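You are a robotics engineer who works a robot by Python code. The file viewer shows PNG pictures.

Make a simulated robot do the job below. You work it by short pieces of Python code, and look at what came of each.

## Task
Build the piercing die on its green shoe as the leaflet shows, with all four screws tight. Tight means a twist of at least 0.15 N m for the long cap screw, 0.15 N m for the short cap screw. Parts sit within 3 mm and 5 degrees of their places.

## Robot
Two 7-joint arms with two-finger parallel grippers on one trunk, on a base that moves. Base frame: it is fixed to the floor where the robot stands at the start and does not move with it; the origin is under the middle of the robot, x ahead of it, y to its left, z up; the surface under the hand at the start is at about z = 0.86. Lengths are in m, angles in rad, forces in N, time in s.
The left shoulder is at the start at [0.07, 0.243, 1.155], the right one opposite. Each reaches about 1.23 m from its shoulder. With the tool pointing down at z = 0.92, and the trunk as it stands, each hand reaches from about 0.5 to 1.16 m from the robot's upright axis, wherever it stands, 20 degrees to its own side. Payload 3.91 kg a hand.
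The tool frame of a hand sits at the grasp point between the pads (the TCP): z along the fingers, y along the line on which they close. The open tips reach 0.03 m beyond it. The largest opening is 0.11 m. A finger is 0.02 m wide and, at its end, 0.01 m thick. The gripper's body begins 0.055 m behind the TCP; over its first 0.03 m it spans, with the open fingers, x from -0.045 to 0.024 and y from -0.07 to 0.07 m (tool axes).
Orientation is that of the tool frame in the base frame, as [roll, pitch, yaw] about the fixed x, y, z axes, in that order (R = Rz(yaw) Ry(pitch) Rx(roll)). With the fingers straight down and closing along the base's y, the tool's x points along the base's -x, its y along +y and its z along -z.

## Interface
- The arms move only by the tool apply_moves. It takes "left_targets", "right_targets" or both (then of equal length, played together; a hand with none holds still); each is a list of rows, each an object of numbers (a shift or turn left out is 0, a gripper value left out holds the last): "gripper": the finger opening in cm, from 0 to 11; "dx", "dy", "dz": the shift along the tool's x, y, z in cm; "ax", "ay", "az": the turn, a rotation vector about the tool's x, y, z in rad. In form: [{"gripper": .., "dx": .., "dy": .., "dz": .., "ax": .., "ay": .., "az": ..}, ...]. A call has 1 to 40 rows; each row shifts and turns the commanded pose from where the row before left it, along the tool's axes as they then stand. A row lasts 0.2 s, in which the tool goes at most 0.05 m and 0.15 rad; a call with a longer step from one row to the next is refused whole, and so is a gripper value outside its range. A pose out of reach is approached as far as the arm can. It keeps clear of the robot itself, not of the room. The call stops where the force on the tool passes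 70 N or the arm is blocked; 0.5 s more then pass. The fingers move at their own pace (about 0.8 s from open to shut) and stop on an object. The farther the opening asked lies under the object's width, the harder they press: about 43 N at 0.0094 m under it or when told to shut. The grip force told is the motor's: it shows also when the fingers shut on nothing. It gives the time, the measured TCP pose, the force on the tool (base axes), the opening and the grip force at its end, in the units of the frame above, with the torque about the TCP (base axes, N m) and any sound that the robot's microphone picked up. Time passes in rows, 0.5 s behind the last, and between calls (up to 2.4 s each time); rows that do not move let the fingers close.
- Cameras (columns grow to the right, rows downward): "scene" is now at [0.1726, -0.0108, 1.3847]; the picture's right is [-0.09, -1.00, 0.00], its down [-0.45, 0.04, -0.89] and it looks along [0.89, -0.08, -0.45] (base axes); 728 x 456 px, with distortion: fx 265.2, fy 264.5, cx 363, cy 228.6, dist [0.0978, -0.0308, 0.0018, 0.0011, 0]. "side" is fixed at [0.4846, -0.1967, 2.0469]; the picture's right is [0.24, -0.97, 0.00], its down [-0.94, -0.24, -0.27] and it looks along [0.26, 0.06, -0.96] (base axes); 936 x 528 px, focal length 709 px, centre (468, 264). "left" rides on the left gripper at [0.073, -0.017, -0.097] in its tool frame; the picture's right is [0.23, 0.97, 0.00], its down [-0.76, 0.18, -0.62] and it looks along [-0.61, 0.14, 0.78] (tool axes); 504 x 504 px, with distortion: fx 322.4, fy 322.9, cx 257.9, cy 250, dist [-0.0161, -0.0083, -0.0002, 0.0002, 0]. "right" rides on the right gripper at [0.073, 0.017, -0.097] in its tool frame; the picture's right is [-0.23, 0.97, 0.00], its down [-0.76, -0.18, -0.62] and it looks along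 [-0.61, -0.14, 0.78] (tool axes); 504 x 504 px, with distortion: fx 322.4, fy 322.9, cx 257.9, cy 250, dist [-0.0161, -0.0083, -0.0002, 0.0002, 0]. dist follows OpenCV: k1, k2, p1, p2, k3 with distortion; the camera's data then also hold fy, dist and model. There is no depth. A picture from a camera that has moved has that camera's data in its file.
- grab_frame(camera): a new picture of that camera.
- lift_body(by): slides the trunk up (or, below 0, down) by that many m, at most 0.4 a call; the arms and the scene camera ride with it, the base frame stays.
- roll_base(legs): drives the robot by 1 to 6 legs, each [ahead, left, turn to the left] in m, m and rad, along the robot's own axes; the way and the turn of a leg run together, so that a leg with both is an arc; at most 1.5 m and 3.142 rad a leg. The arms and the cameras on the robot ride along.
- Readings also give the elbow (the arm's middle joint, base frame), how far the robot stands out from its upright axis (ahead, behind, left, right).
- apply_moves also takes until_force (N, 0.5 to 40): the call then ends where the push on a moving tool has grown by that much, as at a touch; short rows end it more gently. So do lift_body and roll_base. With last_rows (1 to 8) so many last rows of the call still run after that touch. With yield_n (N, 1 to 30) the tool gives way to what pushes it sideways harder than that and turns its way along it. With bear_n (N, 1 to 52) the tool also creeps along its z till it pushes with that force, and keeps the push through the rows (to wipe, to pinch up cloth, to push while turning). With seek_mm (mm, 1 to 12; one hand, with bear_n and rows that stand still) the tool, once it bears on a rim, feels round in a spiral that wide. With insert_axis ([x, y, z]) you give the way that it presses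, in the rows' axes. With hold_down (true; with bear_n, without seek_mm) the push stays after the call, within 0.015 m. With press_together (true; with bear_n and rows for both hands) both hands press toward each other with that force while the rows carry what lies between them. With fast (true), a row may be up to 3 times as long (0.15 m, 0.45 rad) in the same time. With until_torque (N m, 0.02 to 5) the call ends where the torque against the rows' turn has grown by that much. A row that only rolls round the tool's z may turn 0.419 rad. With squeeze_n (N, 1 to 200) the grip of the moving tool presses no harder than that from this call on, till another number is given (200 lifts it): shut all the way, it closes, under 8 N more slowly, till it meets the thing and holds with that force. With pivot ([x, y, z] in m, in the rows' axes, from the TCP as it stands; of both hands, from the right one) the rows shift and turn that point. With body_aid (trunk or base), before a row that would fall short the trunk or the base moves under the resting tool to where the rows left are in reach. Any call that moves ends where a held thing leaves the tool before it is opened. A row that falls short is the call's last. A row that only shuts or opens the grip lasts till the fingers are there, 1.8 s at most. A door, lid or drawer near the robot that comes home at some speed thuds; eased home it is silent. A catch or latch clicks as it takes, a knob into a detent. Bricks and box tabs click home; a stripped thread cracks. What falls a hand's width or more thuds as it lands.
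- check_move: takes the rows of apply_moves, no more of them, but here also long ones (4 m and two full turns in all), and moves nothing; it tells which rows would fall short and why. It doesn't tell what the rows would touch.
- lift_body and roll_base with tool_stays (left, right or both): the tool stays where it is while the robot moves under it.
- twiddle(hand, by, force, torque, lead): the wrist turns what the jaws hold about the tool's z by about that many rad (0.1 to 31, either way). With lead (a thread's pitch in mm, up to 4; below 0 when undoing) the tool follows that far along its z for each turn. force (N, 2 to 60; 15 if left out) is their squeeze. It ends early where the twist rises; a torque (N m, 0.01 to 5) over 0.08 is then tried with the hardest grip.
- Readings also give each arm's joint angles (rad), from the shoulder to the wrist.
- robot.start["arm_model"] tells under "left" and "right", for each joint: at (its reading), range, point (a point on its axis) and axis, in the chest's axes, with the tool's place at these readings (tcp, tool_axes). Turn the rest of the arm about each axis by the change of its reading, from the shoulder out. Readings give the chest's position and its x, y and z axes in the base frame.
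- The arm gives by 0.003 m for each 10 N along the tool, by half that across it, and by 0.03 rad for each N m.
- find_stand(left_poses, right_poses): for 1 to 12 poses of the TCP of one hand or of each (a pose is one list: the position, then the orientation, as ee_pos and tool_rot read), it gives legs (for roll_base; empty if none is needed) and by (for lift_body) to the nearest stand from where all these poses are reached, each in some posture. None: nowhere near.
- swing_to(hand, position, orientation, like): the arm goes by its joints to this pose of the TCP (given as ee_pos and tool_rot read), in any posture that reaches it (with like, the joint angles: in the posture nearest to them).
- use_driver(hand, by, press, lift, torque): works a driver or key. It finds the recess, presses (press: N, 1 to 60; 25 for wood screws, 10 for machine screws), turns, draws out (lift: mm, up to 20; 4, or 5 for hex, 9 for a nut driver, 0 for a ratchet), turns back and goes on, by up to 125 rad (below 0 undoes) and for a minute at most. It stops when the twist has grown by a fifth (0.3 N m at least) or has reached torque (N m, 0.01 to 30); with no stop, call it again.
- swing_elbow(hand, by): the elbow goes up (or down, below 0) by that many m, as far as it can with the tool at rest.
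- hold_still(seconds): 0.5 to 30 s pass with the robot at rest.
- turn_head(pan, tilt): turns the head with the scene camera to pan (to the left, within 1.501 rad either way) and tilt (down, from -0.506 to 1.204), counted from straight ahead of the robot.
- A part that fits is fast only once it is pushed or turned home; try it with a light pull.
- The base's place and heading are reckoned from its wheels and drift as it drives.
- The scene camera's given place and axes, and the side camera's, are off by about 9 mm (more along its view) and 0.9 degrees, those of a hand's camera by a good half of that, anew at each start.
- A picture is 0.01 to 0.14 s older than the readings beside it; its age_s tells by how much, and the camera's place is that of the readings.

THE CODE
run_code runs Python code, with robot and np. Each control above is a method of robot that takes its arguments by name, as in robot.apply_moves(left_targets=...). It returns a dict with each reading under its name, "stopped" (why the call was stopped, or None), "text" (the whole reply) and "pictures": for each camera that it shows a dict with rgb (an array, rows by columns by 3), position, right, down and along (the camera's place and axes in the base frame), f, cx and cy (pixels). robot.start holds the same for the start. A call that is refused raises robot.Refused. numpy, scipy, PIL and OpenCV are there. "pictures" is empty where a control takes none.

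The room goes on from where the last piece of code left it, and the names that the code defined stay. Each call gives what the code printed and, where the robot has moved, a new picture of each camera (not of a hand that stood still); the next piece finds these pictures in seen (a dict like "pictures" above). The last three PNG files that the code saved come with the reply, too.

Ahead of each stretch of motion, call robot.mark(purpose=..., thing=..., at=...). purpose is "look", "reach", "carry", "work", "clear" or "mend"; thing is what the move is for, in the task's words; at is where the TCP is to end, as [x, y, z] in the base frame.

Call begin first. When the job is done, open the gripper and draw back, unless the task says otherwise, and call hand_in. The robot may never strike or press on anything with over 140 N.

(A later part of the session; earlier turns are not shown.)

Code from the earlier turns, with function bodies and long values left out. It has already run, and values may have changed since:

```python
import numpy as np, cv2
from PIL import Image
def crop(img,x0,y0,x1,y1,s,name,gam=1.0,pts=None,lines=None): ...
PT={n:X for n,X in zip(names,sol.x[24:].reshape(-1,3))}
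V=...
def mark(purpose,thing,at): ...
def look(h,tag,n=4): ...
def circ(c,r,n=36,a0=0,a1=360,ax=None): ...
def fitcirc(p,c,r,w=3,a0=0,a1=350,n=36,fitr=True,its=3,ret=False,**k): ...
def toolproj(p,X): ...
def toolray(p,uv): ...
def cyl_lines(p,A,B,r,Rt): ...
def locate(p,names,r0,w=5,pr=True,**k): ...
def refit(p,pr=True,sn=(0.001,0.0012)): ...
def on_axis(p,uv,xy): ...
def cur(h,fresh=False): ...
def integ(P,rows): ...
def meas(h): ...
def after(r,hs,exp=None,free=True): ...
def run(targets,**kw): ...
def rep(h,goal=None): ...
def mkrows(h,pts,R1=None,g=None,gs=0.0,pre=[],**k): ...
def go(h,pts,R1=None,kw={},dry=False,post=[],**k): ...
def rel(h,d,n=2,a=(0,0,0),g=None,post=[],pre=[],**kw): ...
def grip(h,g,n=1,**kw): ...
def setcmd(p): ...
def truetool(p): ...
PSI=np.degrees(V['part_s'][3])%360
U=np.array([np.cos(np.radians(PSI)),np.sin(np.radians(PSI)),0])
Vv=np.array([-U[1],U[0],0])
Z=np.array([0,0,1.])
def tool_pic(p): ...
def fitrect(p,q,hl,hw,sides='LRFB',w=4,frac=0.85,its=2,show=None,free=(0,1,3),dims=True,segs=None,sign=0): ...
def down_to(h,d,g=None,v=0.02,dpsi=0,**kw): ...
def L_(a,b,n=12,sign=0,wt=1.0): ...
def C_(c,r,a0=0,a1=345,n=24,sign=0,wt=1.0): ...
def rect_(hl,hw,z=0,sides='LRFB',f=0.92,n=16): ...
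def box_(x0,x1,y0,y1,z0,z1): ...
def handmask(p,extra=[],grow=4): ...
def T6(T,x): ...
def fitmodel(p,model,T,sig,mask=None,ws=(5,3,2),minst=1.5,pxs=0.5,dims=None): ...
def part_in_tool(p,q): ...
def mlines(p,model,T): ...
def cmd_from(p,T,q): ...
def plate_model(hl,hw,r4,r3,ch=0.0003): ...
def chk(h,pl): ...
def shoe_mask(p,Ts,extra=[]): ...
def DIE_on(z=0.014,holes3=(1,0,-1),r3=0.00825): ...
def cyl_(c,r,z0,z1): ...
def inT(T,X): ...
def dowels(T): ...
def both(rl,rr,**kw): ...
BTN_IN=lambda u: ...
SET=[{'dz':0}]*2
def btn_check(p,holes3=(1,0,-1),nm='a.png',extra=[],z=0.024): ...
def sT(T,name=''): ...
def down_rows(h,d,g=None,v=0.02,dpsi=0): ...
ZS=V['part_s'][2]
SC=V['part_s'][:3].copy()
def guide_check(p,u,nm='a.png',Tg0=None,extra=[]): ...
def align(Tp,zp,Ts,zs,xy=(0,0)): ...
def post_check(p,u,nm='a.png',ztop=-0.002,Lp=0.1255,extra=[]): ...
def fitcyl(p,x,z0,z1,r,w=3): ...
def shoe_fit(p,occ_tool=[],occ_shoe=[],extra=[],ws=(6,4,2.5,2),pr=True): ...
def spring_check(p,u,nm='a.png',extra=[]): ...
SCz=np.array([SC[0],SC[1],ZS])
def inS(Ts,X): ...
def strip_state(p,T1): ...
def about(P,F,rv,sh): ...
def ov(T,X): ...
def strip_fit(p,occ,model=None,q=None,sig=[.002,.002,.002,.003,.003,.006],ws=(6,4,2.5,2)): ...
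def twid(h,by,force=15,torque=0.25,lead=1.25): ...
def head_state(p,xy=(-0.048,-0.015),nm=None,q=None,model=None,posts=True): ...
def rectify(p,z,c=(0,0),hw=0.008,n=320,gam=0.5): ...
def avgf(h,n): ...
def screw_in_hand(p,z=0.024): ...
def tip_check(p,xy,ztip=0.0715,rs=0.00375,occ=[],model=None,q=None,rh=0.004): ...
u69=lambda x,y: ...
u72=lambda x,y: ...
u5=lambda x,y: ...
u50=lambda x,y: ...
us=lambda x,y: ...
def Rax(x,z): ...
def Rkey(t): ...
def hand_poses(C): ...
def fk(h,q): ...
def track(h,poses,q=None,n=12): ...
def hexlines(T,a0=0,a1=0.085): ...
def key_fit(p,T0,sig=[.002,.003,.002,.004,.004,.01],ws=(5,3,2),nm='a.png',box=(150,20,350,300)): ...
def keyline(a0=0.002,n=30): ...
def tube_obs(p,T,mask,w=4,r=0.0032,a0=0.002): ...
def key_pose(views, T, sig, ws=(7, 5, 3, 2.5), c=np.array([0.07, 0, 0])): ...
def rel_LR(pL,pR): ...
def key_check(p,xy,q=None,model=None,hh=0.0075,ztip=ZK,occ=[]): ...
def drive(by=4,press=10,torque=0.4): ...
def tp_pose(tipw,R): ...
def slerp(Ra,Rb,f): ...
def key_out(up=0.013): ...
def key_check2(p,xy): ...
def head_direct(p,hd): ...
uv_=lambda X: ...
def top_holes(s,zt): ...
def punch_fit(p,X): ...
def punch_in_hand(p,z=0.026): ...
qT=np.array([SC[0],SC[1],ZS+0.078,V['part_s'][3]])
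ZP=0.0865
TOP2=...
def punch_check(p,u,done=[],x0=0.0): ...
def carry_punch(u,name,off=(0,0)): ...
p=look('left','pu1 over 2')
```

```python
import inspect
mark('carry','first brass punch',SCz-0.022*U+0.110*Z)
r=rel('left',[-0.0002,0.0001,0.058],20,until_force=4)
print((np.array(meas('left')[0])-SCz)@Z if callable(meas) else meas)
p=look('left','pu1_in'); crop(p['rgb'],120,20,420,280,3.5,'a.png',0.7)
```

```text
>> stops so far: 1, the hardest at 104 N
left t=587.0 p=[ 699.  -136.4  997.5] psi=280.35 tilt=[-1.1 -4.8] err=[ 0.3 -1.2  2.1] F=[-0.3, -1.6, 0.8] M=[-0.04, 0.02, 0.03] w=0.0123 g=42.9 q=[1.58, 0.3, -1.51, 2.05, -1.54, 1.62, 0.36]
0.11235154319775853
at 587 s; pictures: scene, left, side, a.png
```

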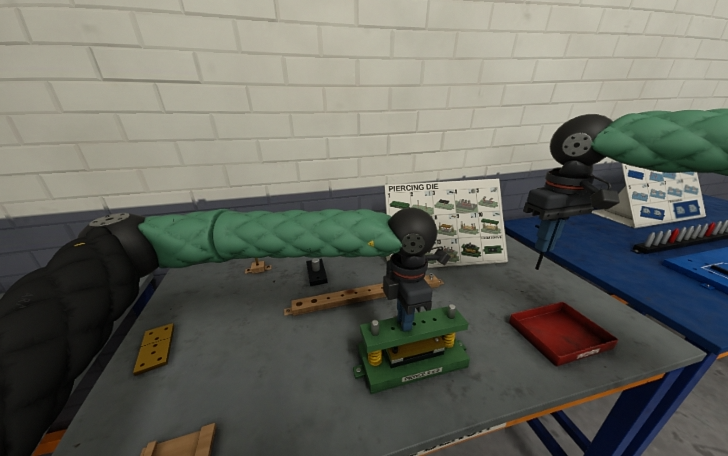

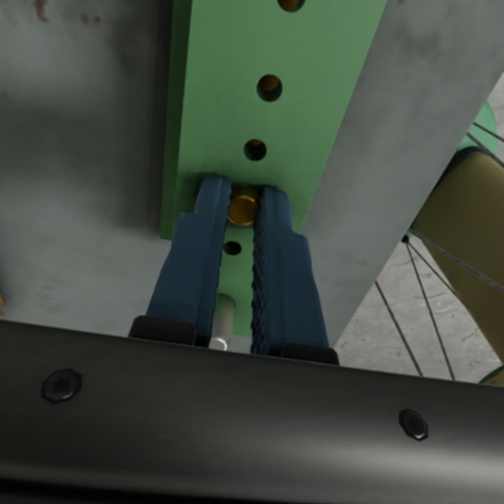

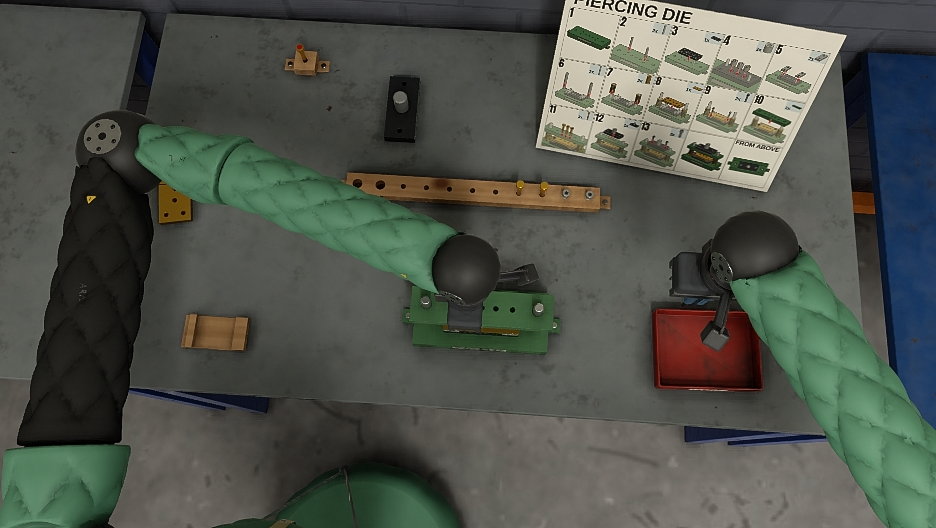

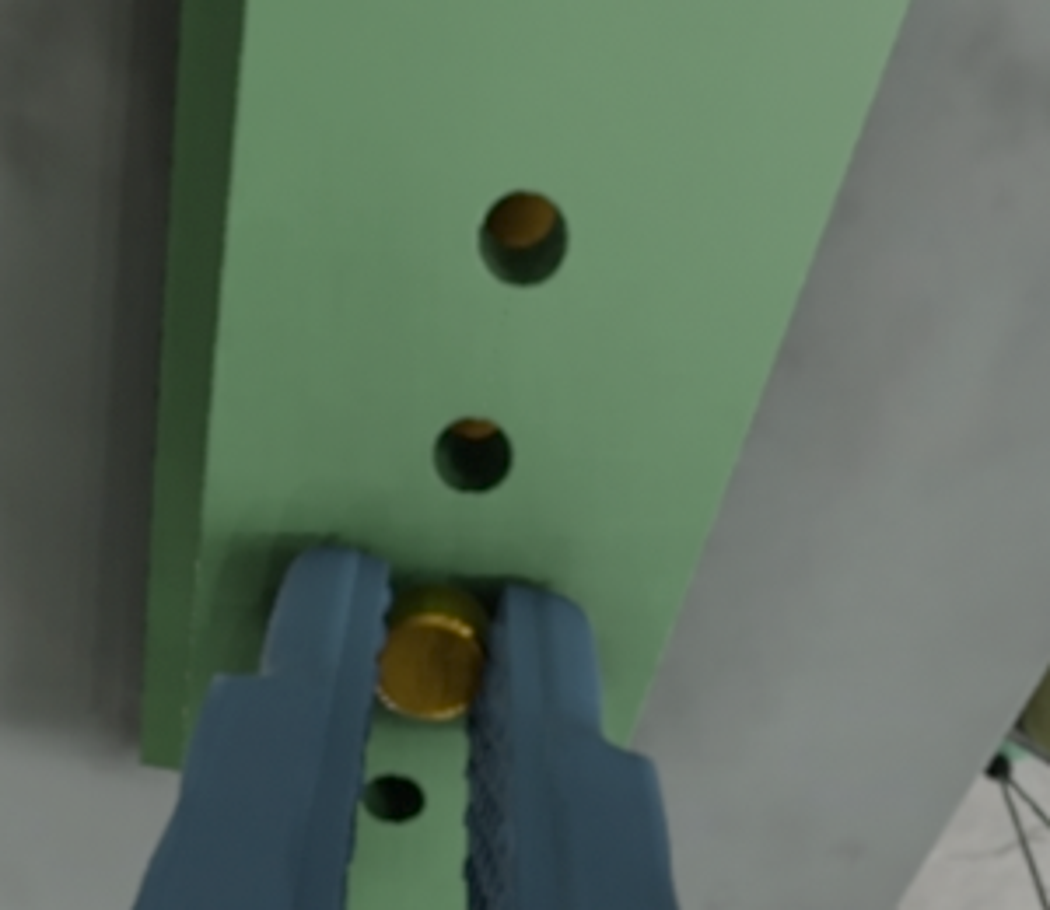

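```python
r=rel('left',[0,0,0.0025],3,until_force=3)
print((np.array(meas('left')[0])-SCz)@Z)
p=look('left','pu1_home'); T,e=strip_fit(p,[cyl_((0,0),0.008,0.025,0.033)],model=TOP2,q=qT,ws=(6,4,2.5,2)); print(np.round(inT(T,np.array([-0.022,0,0]))*1000,2))
crop(p['rgb'],190,140,300,250,8,'a.png',0.7)
```

```text
>> stops so far: 1, the hardest at 104 N | stopped in row 2 (left hand): the force on the tool changed by as much as was asked; the commanded pose now lies on the row's line, as far along as the tool got
left t=588.0 p=[ 698.9 -136.4  997.4] psi=280.35 tilt=[-1.2 -4.8] err=[ 0.2 -0.7  3.6] F=[-0.7, -0.1, 1.3] M=[-0.03, 0.05, 0.03] w=0.0123 g=43.2 q=[1.58, 0.3, -1.51, 2.05, -1.54, 1.62, 0.36]
0.11225771936432682
prior t [20.71  0.65 34.35] rot(mrad) [ 2.  -4.5  1.4]
fit t [21.71  0.22 34.21] rot(mrad) [ 3.6 -3.7  4.9]
[(0, 6, 0.07), (2, 19, 0.09), (3, 16, -0.09), (4, 7, 0.02), (5, 18, 0.3), (6, 24, -0.01), (7, 24, 0.13)]
[-0.29  0.11 34.13]
at 588 s; pictures: scene, side, a.png
```

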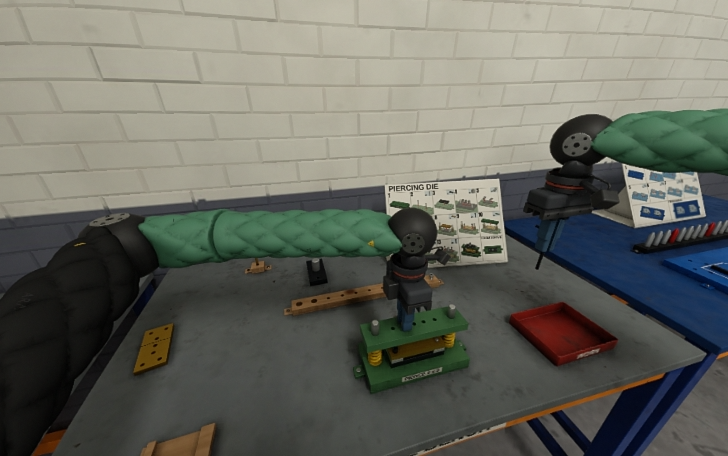

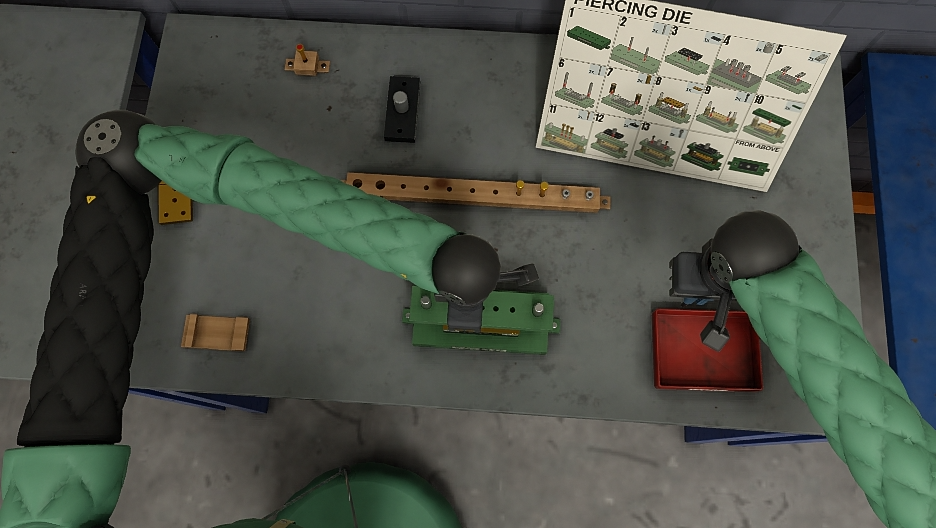

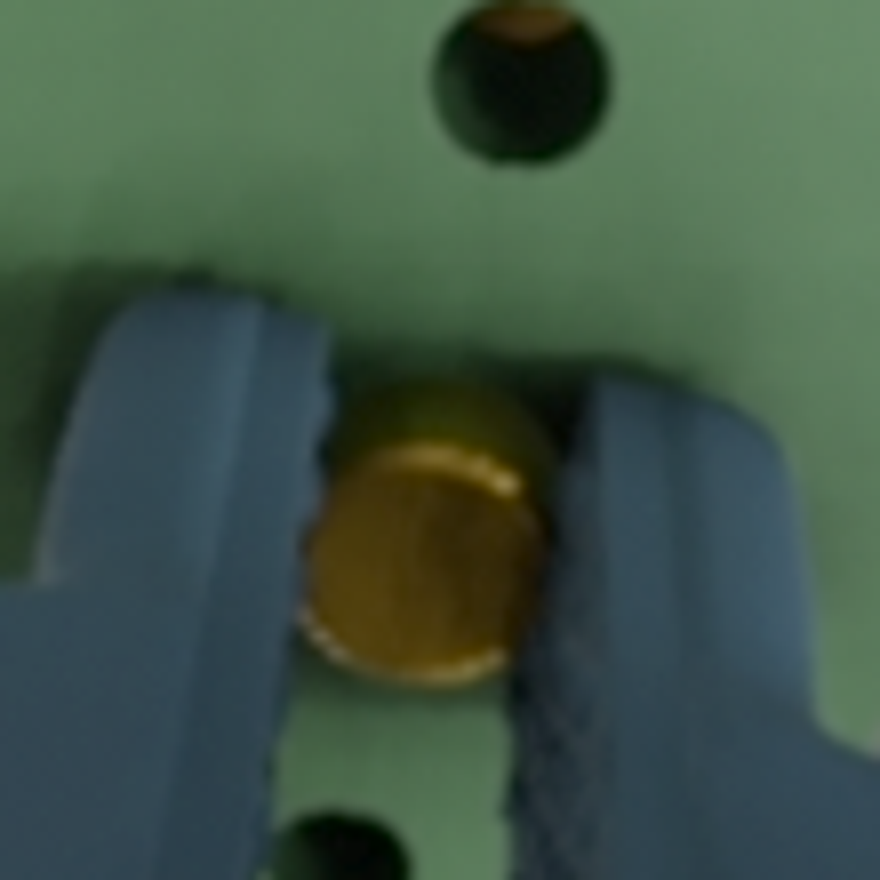

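```python
mark('clear','first brass punch',cur('left')[0])
grip('left',2.8)
p0=cur('left')[0]; T=PT['pu2']+0.044*Z
mark('reach','second brass punch',PT['pu2']+0.026*Z)
r=go('left',[np.array([p0[0],p0[1],1.045]),np.array([T[0],T[1],1.02]),T],PSI,rad=[0.03,0.035],post=SET)
p=look('left','pu2_hover'); c,c3=punch_fit(p,PT['pu2'])
```

```text
>> left_mean force: [-0.13, -0.29, 0.7] | right_mean force: [0.16, -0.25, -0.14] | stops so far: 1, the hardest at 104 N
left t=588.5 p=[ 699.  -134.4  996.3] psi=280.41 tilt=[-4.9 -1. ] err=[ 0.2  1.3 -1.1] F=[-0.2, 0.1, 1.3] M=[0.0, 0.0, 0.01] w=0.0281 g=0.2 q=[1.58, 0.3, -1.51, 2.05, -1.54, 1.62, 0.36]
  >> left_mean force: [0.02, 0.22, -0.35] | right_mean force: [0.06, 0.05, -0.04] | stops so far: 1, the hardest at 104 N
left t=591.1 p=[ 937.8 -166.1  964.2] psi=280.23 tilt=[3.9 1. ] err=[ 1.2  1.1 -0.5] F=[-0.8, -0.2, 0.4] M=[0.01, -0.03, -0.01] w=0.0281 g=0.0 q=[1.55, 0.19, -1.53, 1.48, -1.61, 1.6, -0.1]
[ 937.79 -166.14  920.67] dia 12.46 0.12 tool [ 0.07  0.18 43.49]
 rack hole [ 937.77 -167.62  881.  ] 9.54 0.04 [ 1.54  0.62 83.15]
at 591 s; pictures: scene, left, side, a.png
```

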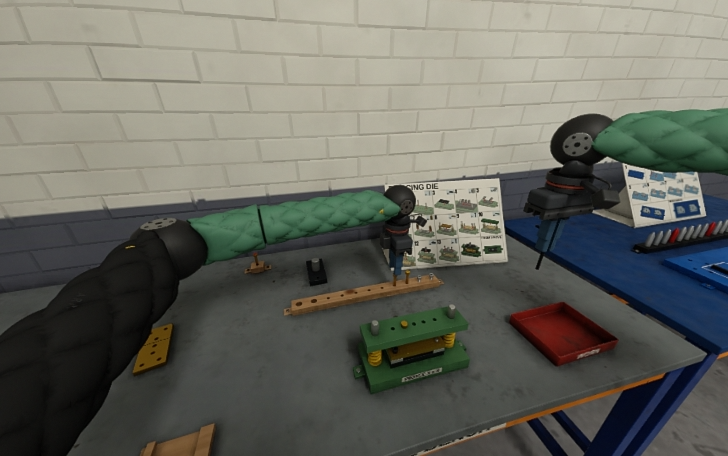

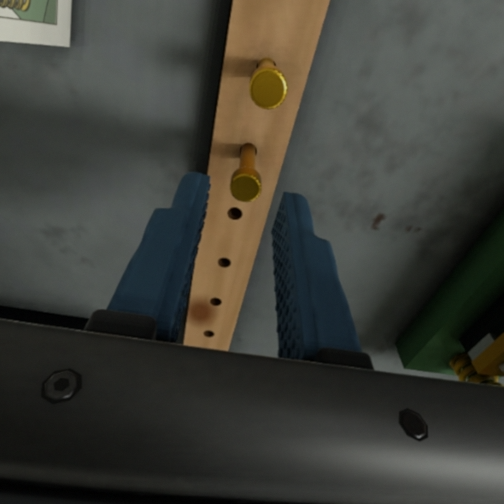

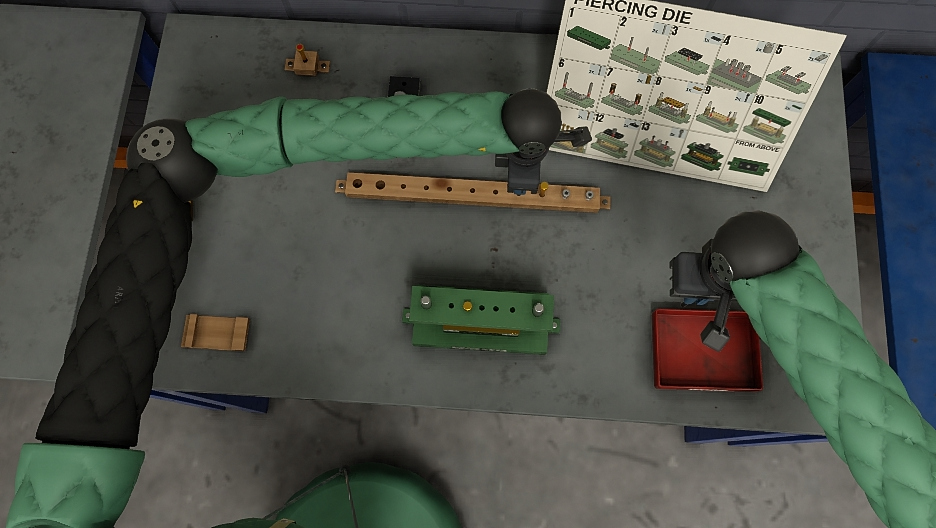

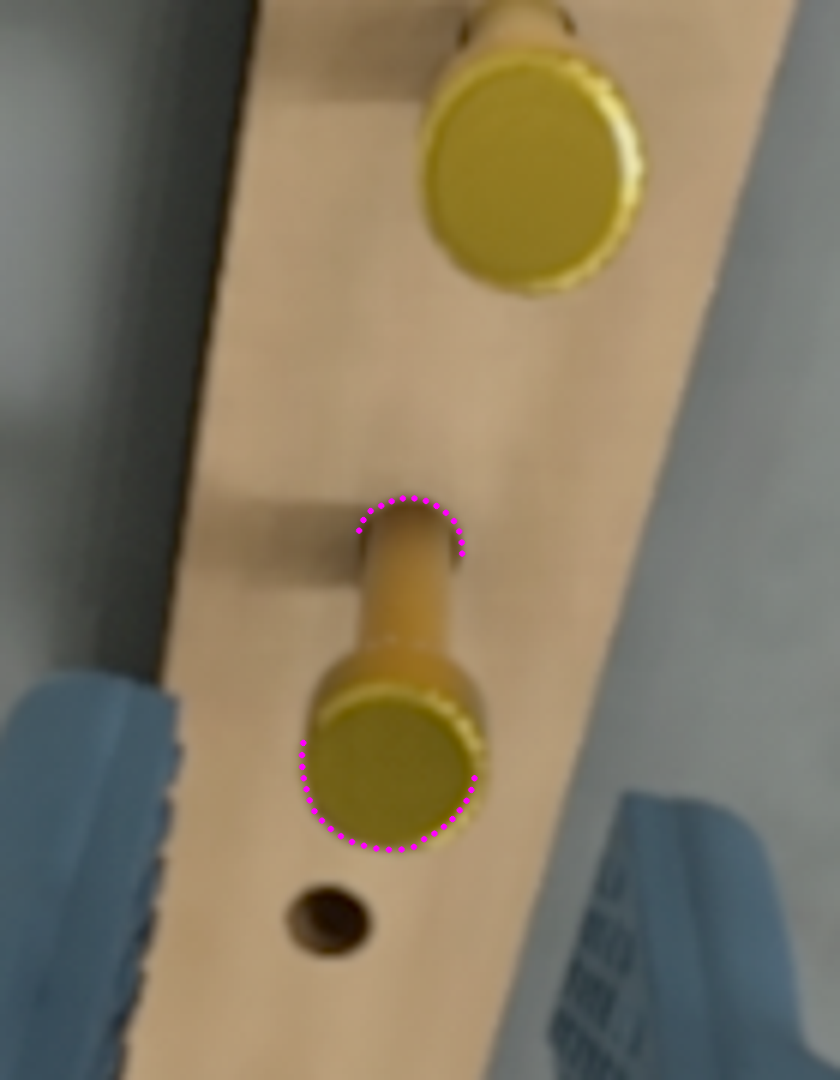

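```python
r=down_to('left',[0.0008,0.0001,0.0178],g=0)
p=look('left','pu2_grip'); c1,c3=punch_in_hand(p)
```

```text
>> left_mean force: [0.14, 0.09, 0.39] | right_mean force: [-0.19, 0.06, -0.49] | stops so far: 1, the hardest at 104 N
left t=592.7 p=[ 937.2 -167.5  945.9] psi=280.26 tilt=[ 4.4 -1.9] err=[ 0.1  0.1 -0.7] F=[1.1, -0.3, 1.2] M=[0.02, 0.0, -0.01] w=0.0118 g=43.2 q=[1.53, 0.18, -1.54, 1.48, -1.62, 1.58, -0.1]
head top [-0.32  0.28 26.  ] 0.07
rack hole [ 0.26  0.17 66.  ] 9.71 0.04
at 593 s; pictures: scene, left, side, a.png
```

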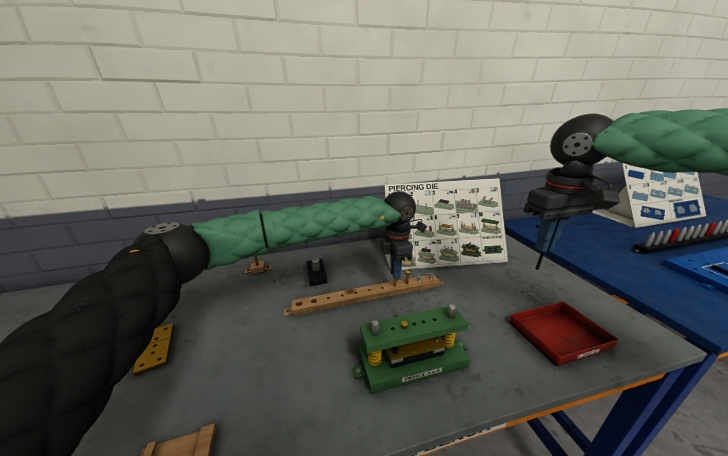

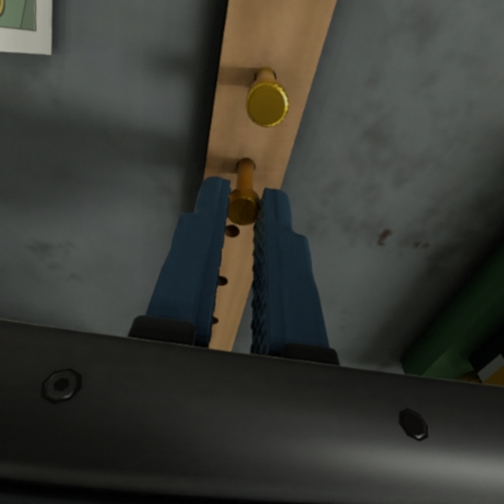

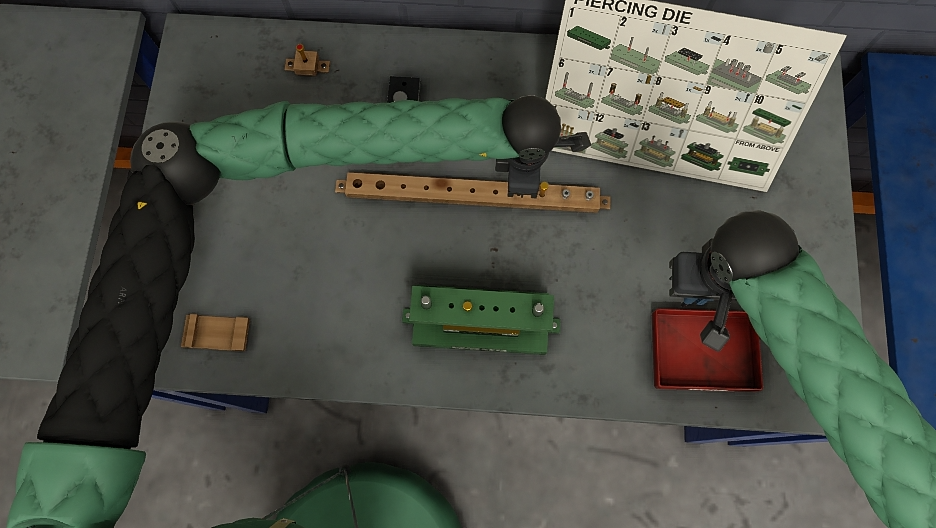

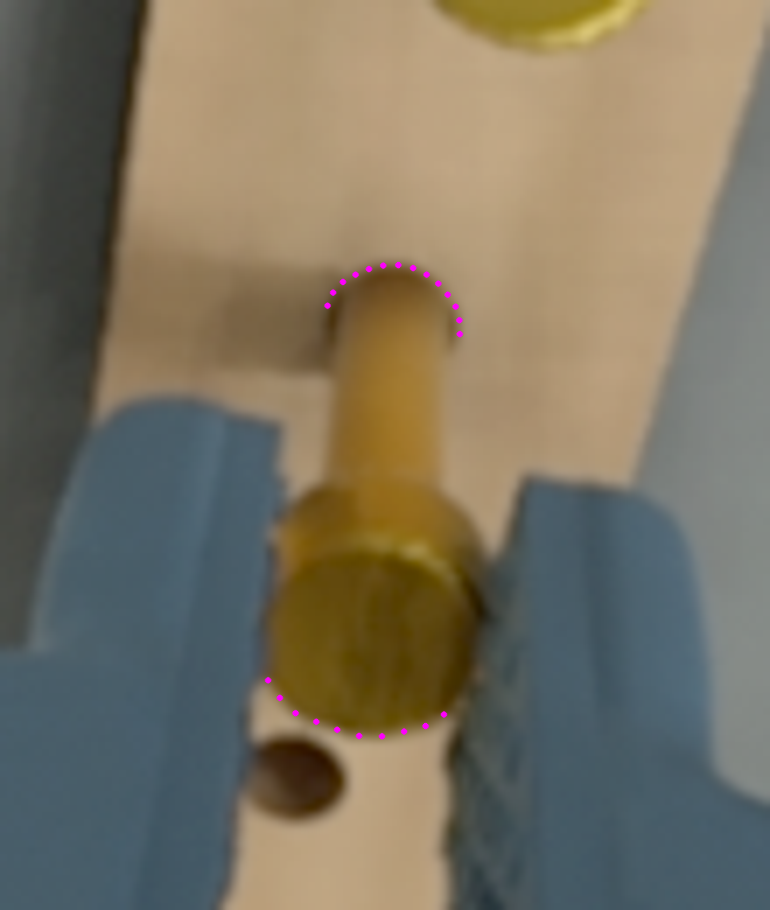

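```python
r=carry_punch(0.0,'second brass punch')
p=look('left','pu2_over'); T,hole,c2=punch_check(p,0.0,done=[-0.022])
```

```text
>> left_mean force: [-0.1, -0.09, -0.61] | right_mean force: [0.22, -0.15, -0.1] | stops so far: 1, the hardest at 104 N
left t=595.5 p=[ 701.1 -157.1 1058.1] psi=280.36 tilt=[ 1.6 -0.5] err=[-0.9 -0.   0.5] F=[-0.9, -0.6, -0.8] M=[-0.01, 0.0, -0.01] w=0.0118 g=43.0 q=[1.64, 0.25, -1.45, 2.0, -1.46, 1.67, 0.36]
prior t [ 0.05 -0.73 94.97] rot(mrad) [-1.5 -0.8  1.6]
fit t [ 0.15 -1.65 94.74] rot(mrad) [-0.7  0.7  3.7]
[(0, 2, 0.37), (2, 22, -0.0), (3, 25, -0.06), (4, 24, 0.24), (6, 24, 0.27), (7, 8, 0.39)]
hole [ 0.15 -1.65 94.74]
cyl y0,y1,dia [-0.14 -0.36  6.94] med 0.12
tip [-0.03 -0.45 85.5 ] 0.29
at 595 s; pictures: scene, left, side, a.png
```

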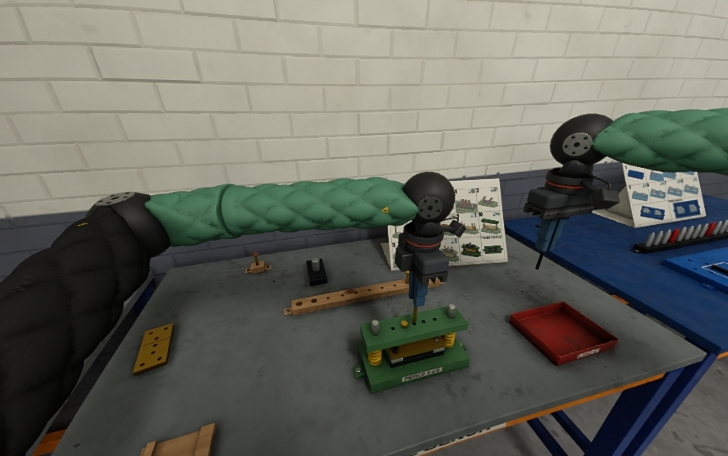

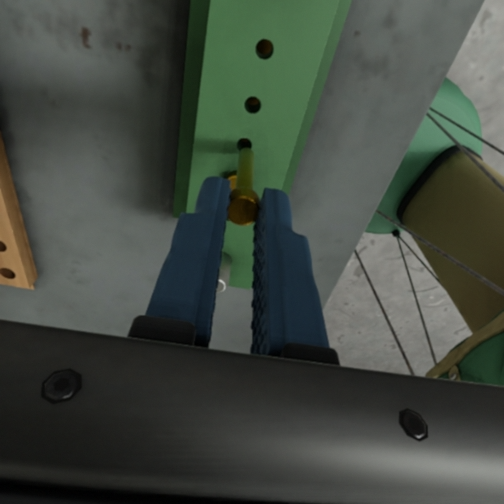

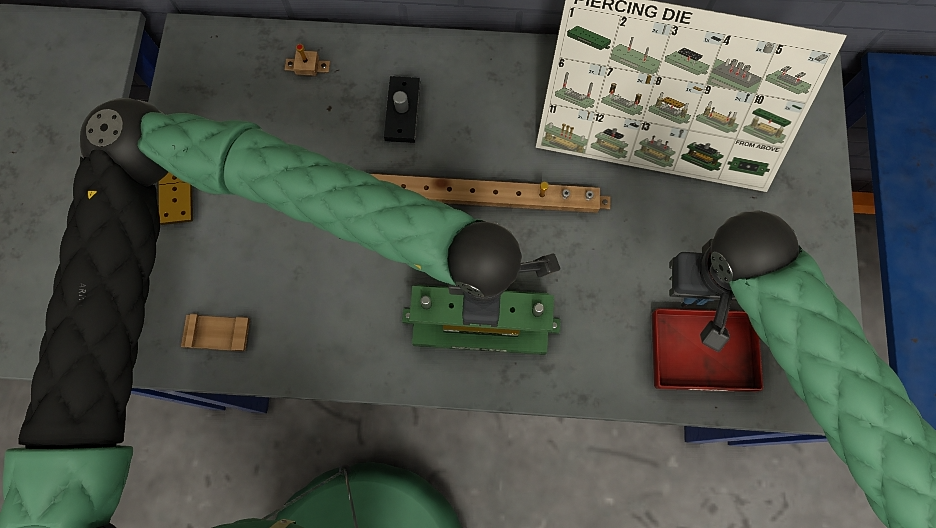

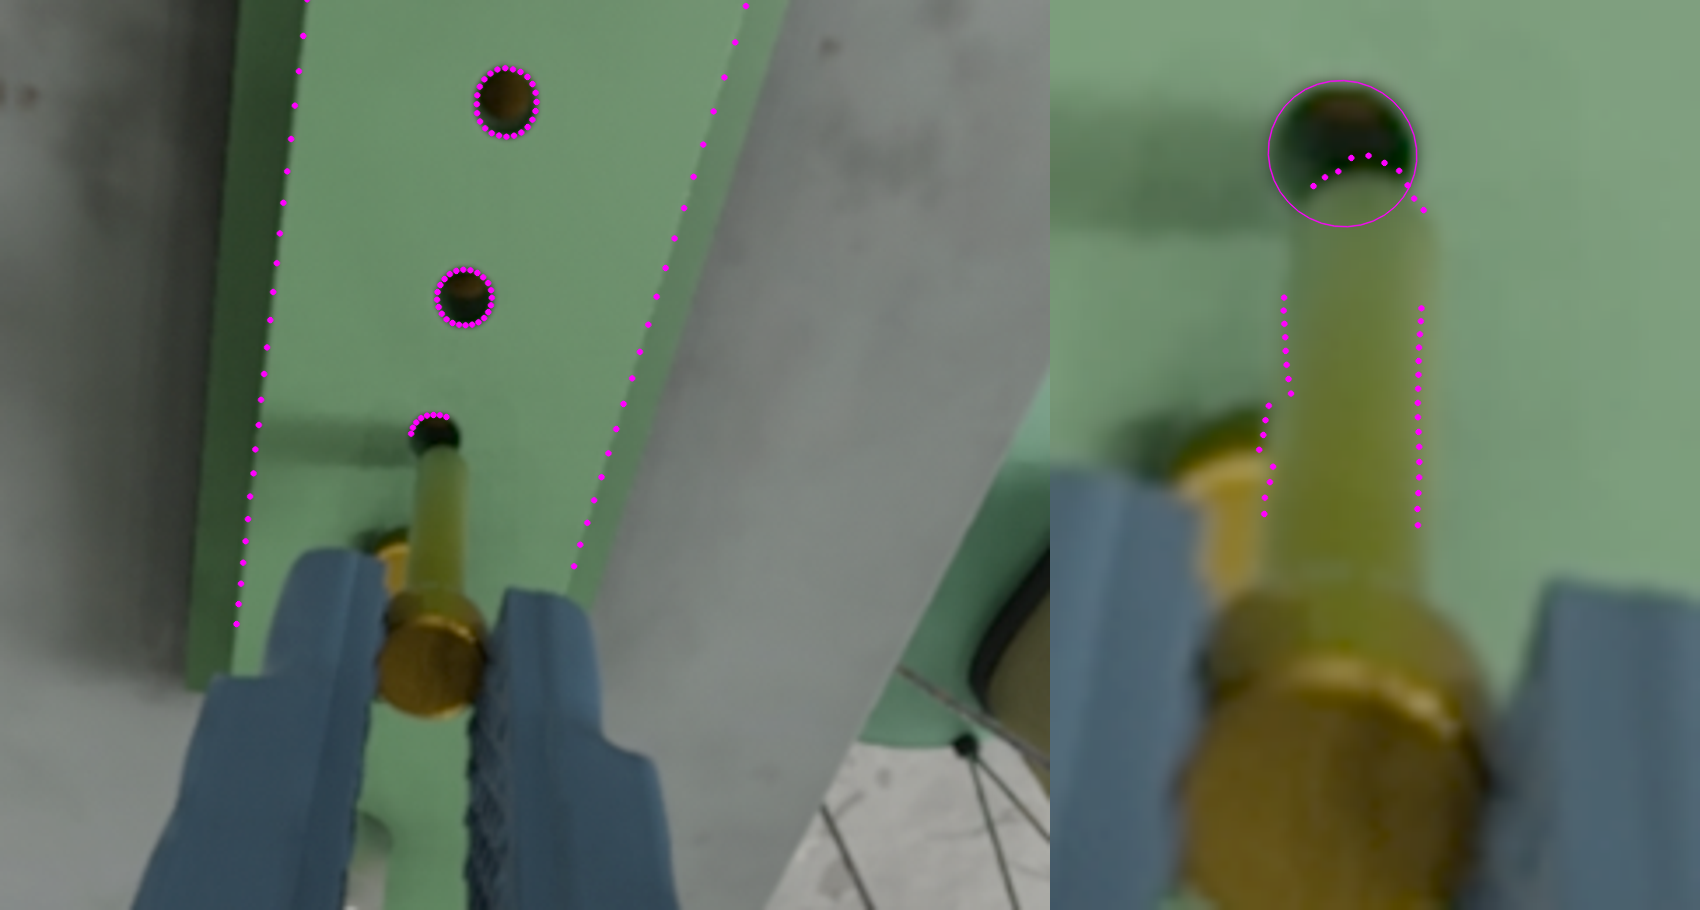

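```python
r=rel('left',[0.0001,-0.0012,0.005],3,post=SET)
p=look('left','pu2_over2'); T,hole,c2=punch_check(p,0.0,done=[-0.022])
```

```text
>> left_mean force: [0.21, -0.03, 0.01] | right_mean force: [0.26, 0.47, -0.04] | stops so far: 1, the hardest at 104 N
left t=596.5 p=[ 702.3 -156.8 1052.2] psi=280.36 tilt=[-0.   2.1] err=[-0.5  0.1 -0.6] F=[0.8, -0.6, -0.3] M=[0.03, 0.02, 0.01] w=0.0119 g=43.6 q=[1.64, 0.25, -1.45, 2.0, -1.47, 1.66, 0.36]
prior t [ 0.34  0.43 89.09] rot(mrad) [-0.3  2.1  1.6]
fit t [-0.17  0.56 88.89] rot(mrad) [0.1 2.4 3.6]
[(0, 3, 0.05), (2, 22, -0.05), (3, 24, -0.08), (4, 24, 0.18), (5, 1, 0.34), (6, 24, 0.32)]
hole [-0.17  0.56 88.89]
cyl y0,y1,dia [ 0.07 -0.38  6.76] med 0.12
tip [ 1.12  0.12 85.5 ] 0.08
at 597 s; pictures: scene, left, side, a.png
```

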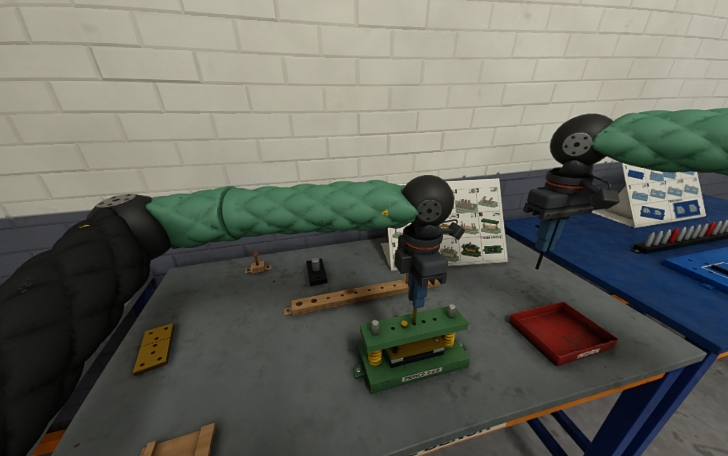

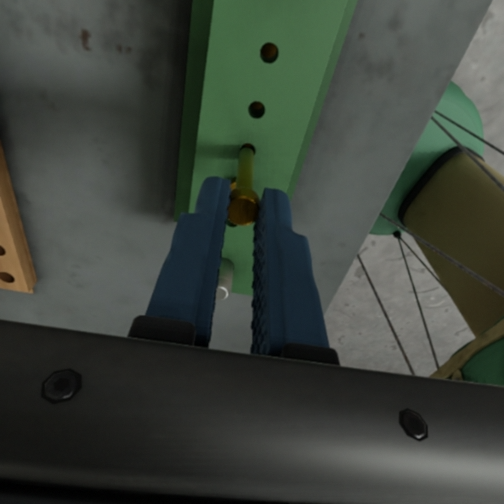

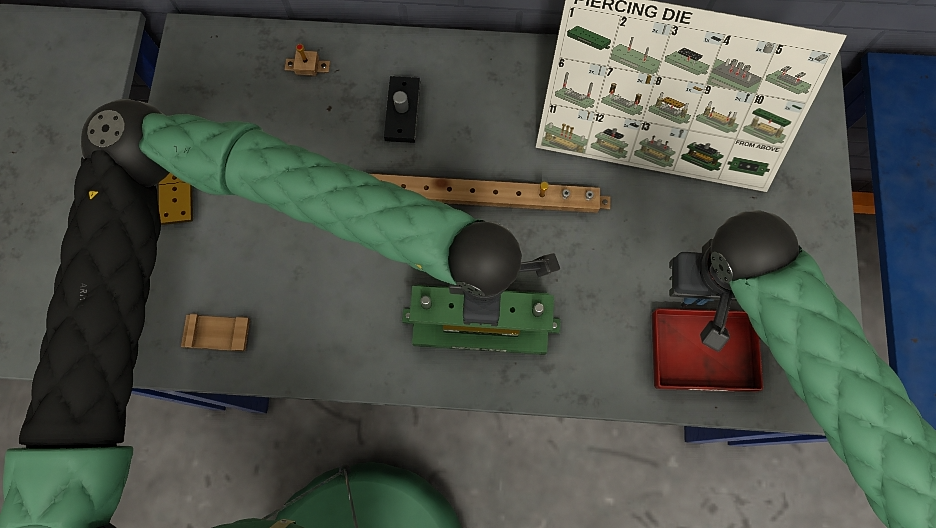

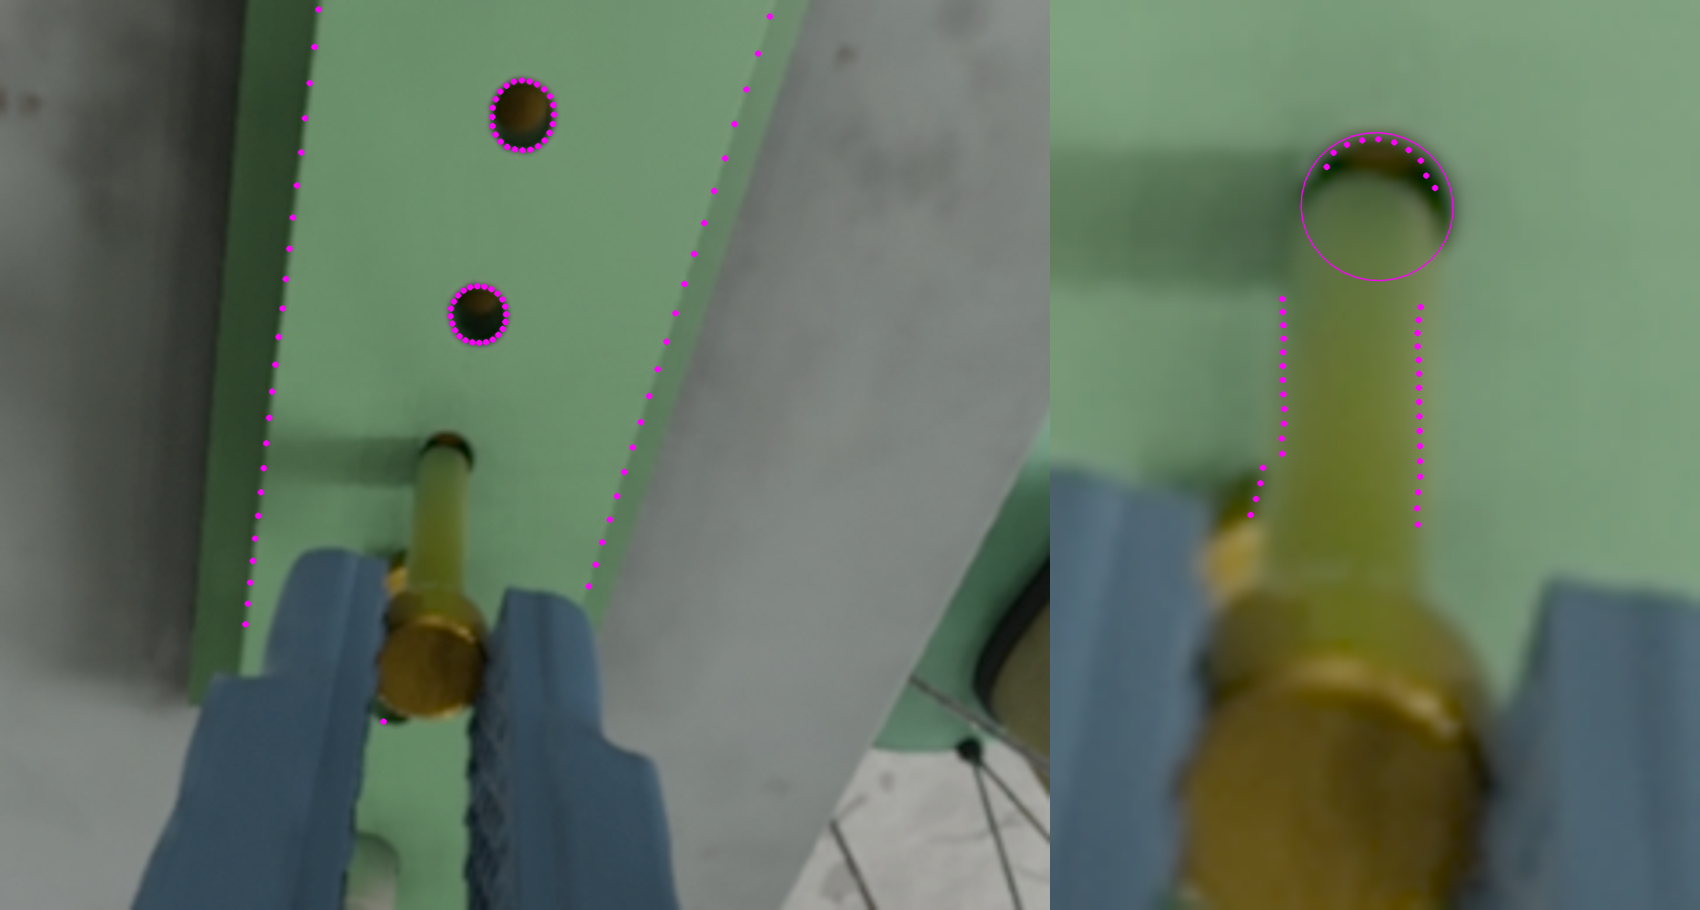

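```python
r=run({'left':[dict(dx=0.0,dy=0.04,dz=0.15)]+[dict(dz=0.3)]*19},until_force=4)
print((np.array(meas('left')[0])-SCz)@Z)
p=look('left','pu2_home'); T,e=strip_fit(p,[cyl_((0,0),0.008,0.025,0.035),cyl_((-0.022,0),0.008,0.025,0.035)],model=TOP2,q=qT,ws=(6,4,2.5,2)); print(np.round(inT(T,np.array([0,0,0]))*1000,2))
crop(p['rgb'],190,140,300,270,7,'a.png',0.7)
```

```text
>> stops so far: 1, the hardest at 104 N | stopped in row 20 (left hand): the force on the tool changed by as much as was asked; the commanded pose now lies on the row's line, as far along as the tool got
left t=601.0 p=[ 703.2 -157.2 1000.1] psi=280.32 tilt=[-0.9  2. ] err=[ 0.8 -0.2  5.8] F=[-1.2, 0.3, -0.1] M=[-0.02, 0.04, 0.01] w=0.0117 g=42.7 q=[1.58, 0.26, -1.5, 2.01, -1.54, 1.63, 0.36]
0.11491237065704762
prior t [-0.31  1.16 36.91] rot(mrad) [0.6 2.1 0.8]
fit t [-0.61  0.51 38.54] rot(mrad) [1.6 0.7 6.5]
[(2, 20, 0.1), (3, 16, -0.02), (4, 24, -0.03), (5, 14, 0.27), (6, 24, 0.16)]
[-0.61  0.51 38.54]
at 601 s; pictures: scene, left, side, a.png
```

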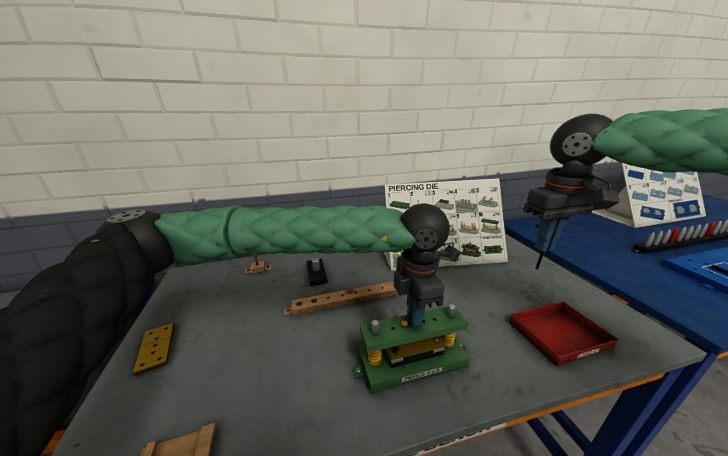

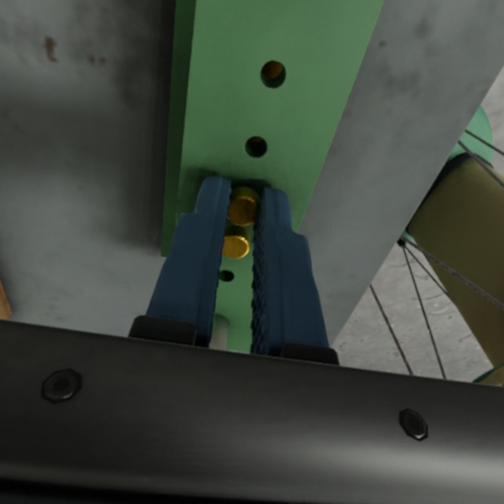

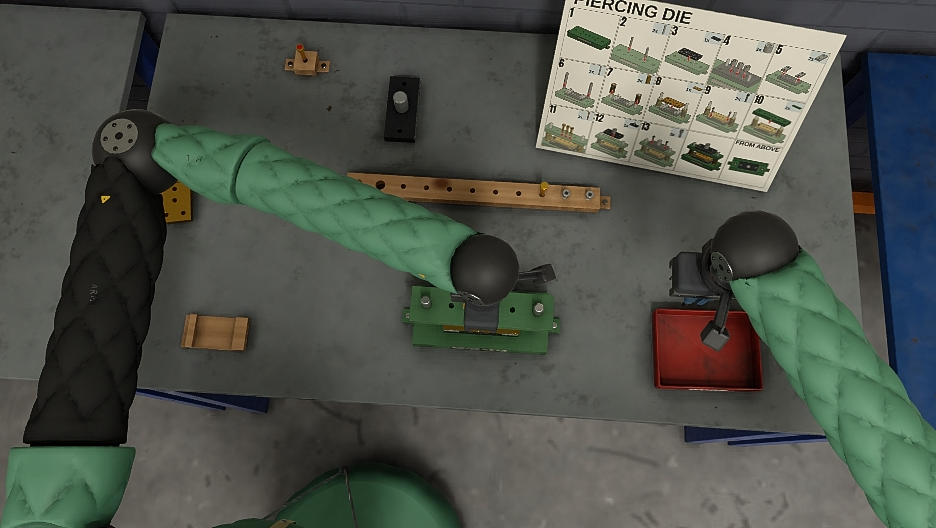

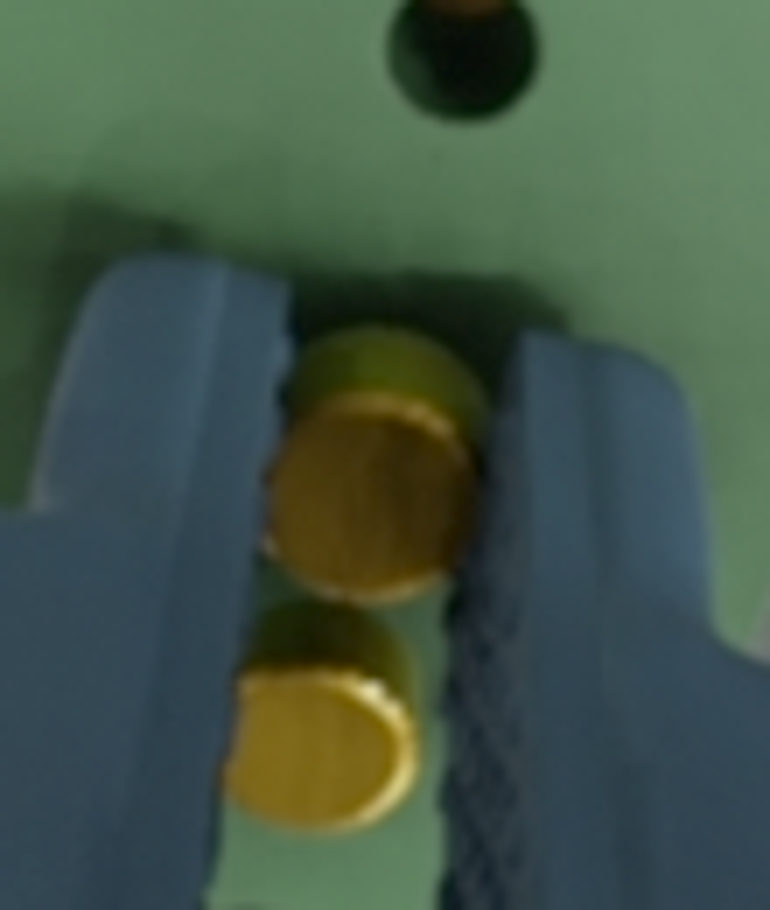

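```python
r=rel('left',[0,0,0.0025],2,post=[{'dz':0}])
mark('clear','second brass punch',cur('left')[0])
grip('left',2.8)
p0=cur('left')[0]; T=PT['pu3']+0.044*Z
mark('reach','third brass punch',PT['pu3']+0.026*Z)
r=go('left',[np.array([p0[0],p0[1],1.045]),np.array([T[0],T[1],1.02]),T],PSI,rad=[0.03,0.035],post=SET)
p=look('left','pu3_hover'); c,c3=punch_fit(p,PT['pu3'])
```

```text
>> stops so far: 1, the hardest at 104 N
left t=601.8 p=[ 703.4 -157.3  997.7] psi=280.28 tilt=[-2.6  0.6] err=[ 1.  -0.4  0.2] F=[-0.6, -0.8, -1.3] M=[-0.05, 0.11, 0.01] w=0.0117 g=43.4 q=[1.58, 0.26, -1.51, 2.01, -1.54, 1.62, 0.36]
  >> left_mean force: [-0.47, -0.13, -0.1] | right_mean force: [-0.25, -0.11, -0.01] | stops so far: 1, the hardest at 104 N
left t=602.6 p=[ 702.7 -157.8  999.1] psi=280.27 tilt=[-3.8  0.6] err=[ 0.2 -0.8  1.5] F=[0.2, 0.3, 0.8] M=[0.03, 0.0, 0.01] w=0.0279 g=0.0 q=[1.58, 0.26, -1.51, 2.01, -1.54, 1.62, 0.36]
  >> left_mean force: [0.12, 0.19, -0.08] | right_mean force: [0.4, 0.07, -0.82] | stops so far: 1, the hardest at 104 N
left t=605.1 p=[ 943.2 -207.6  967.6] psi=280.23 tilt=[-0.6  3.1] err=[-0.4  0.1  2.1] F=[-0.3, 0.3, -0.2] M=[0.01, 0.0, 0.02] w=0.0279 g=0.0 q=[1.56, 0.11, -1.53, 1.4, -1.6, 1.6, -0.11]
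[ 944.72 -206.74  921.5 ] dia 12.39 0.09 tool [-0.4  -1.69 46.13]
 rack hole [ 944.54 -207.81  881.  ] 9.99 0.1 [ 0.74 -1.33 86.63]
at 605 s; pictures: scene, left, side, a.png
```

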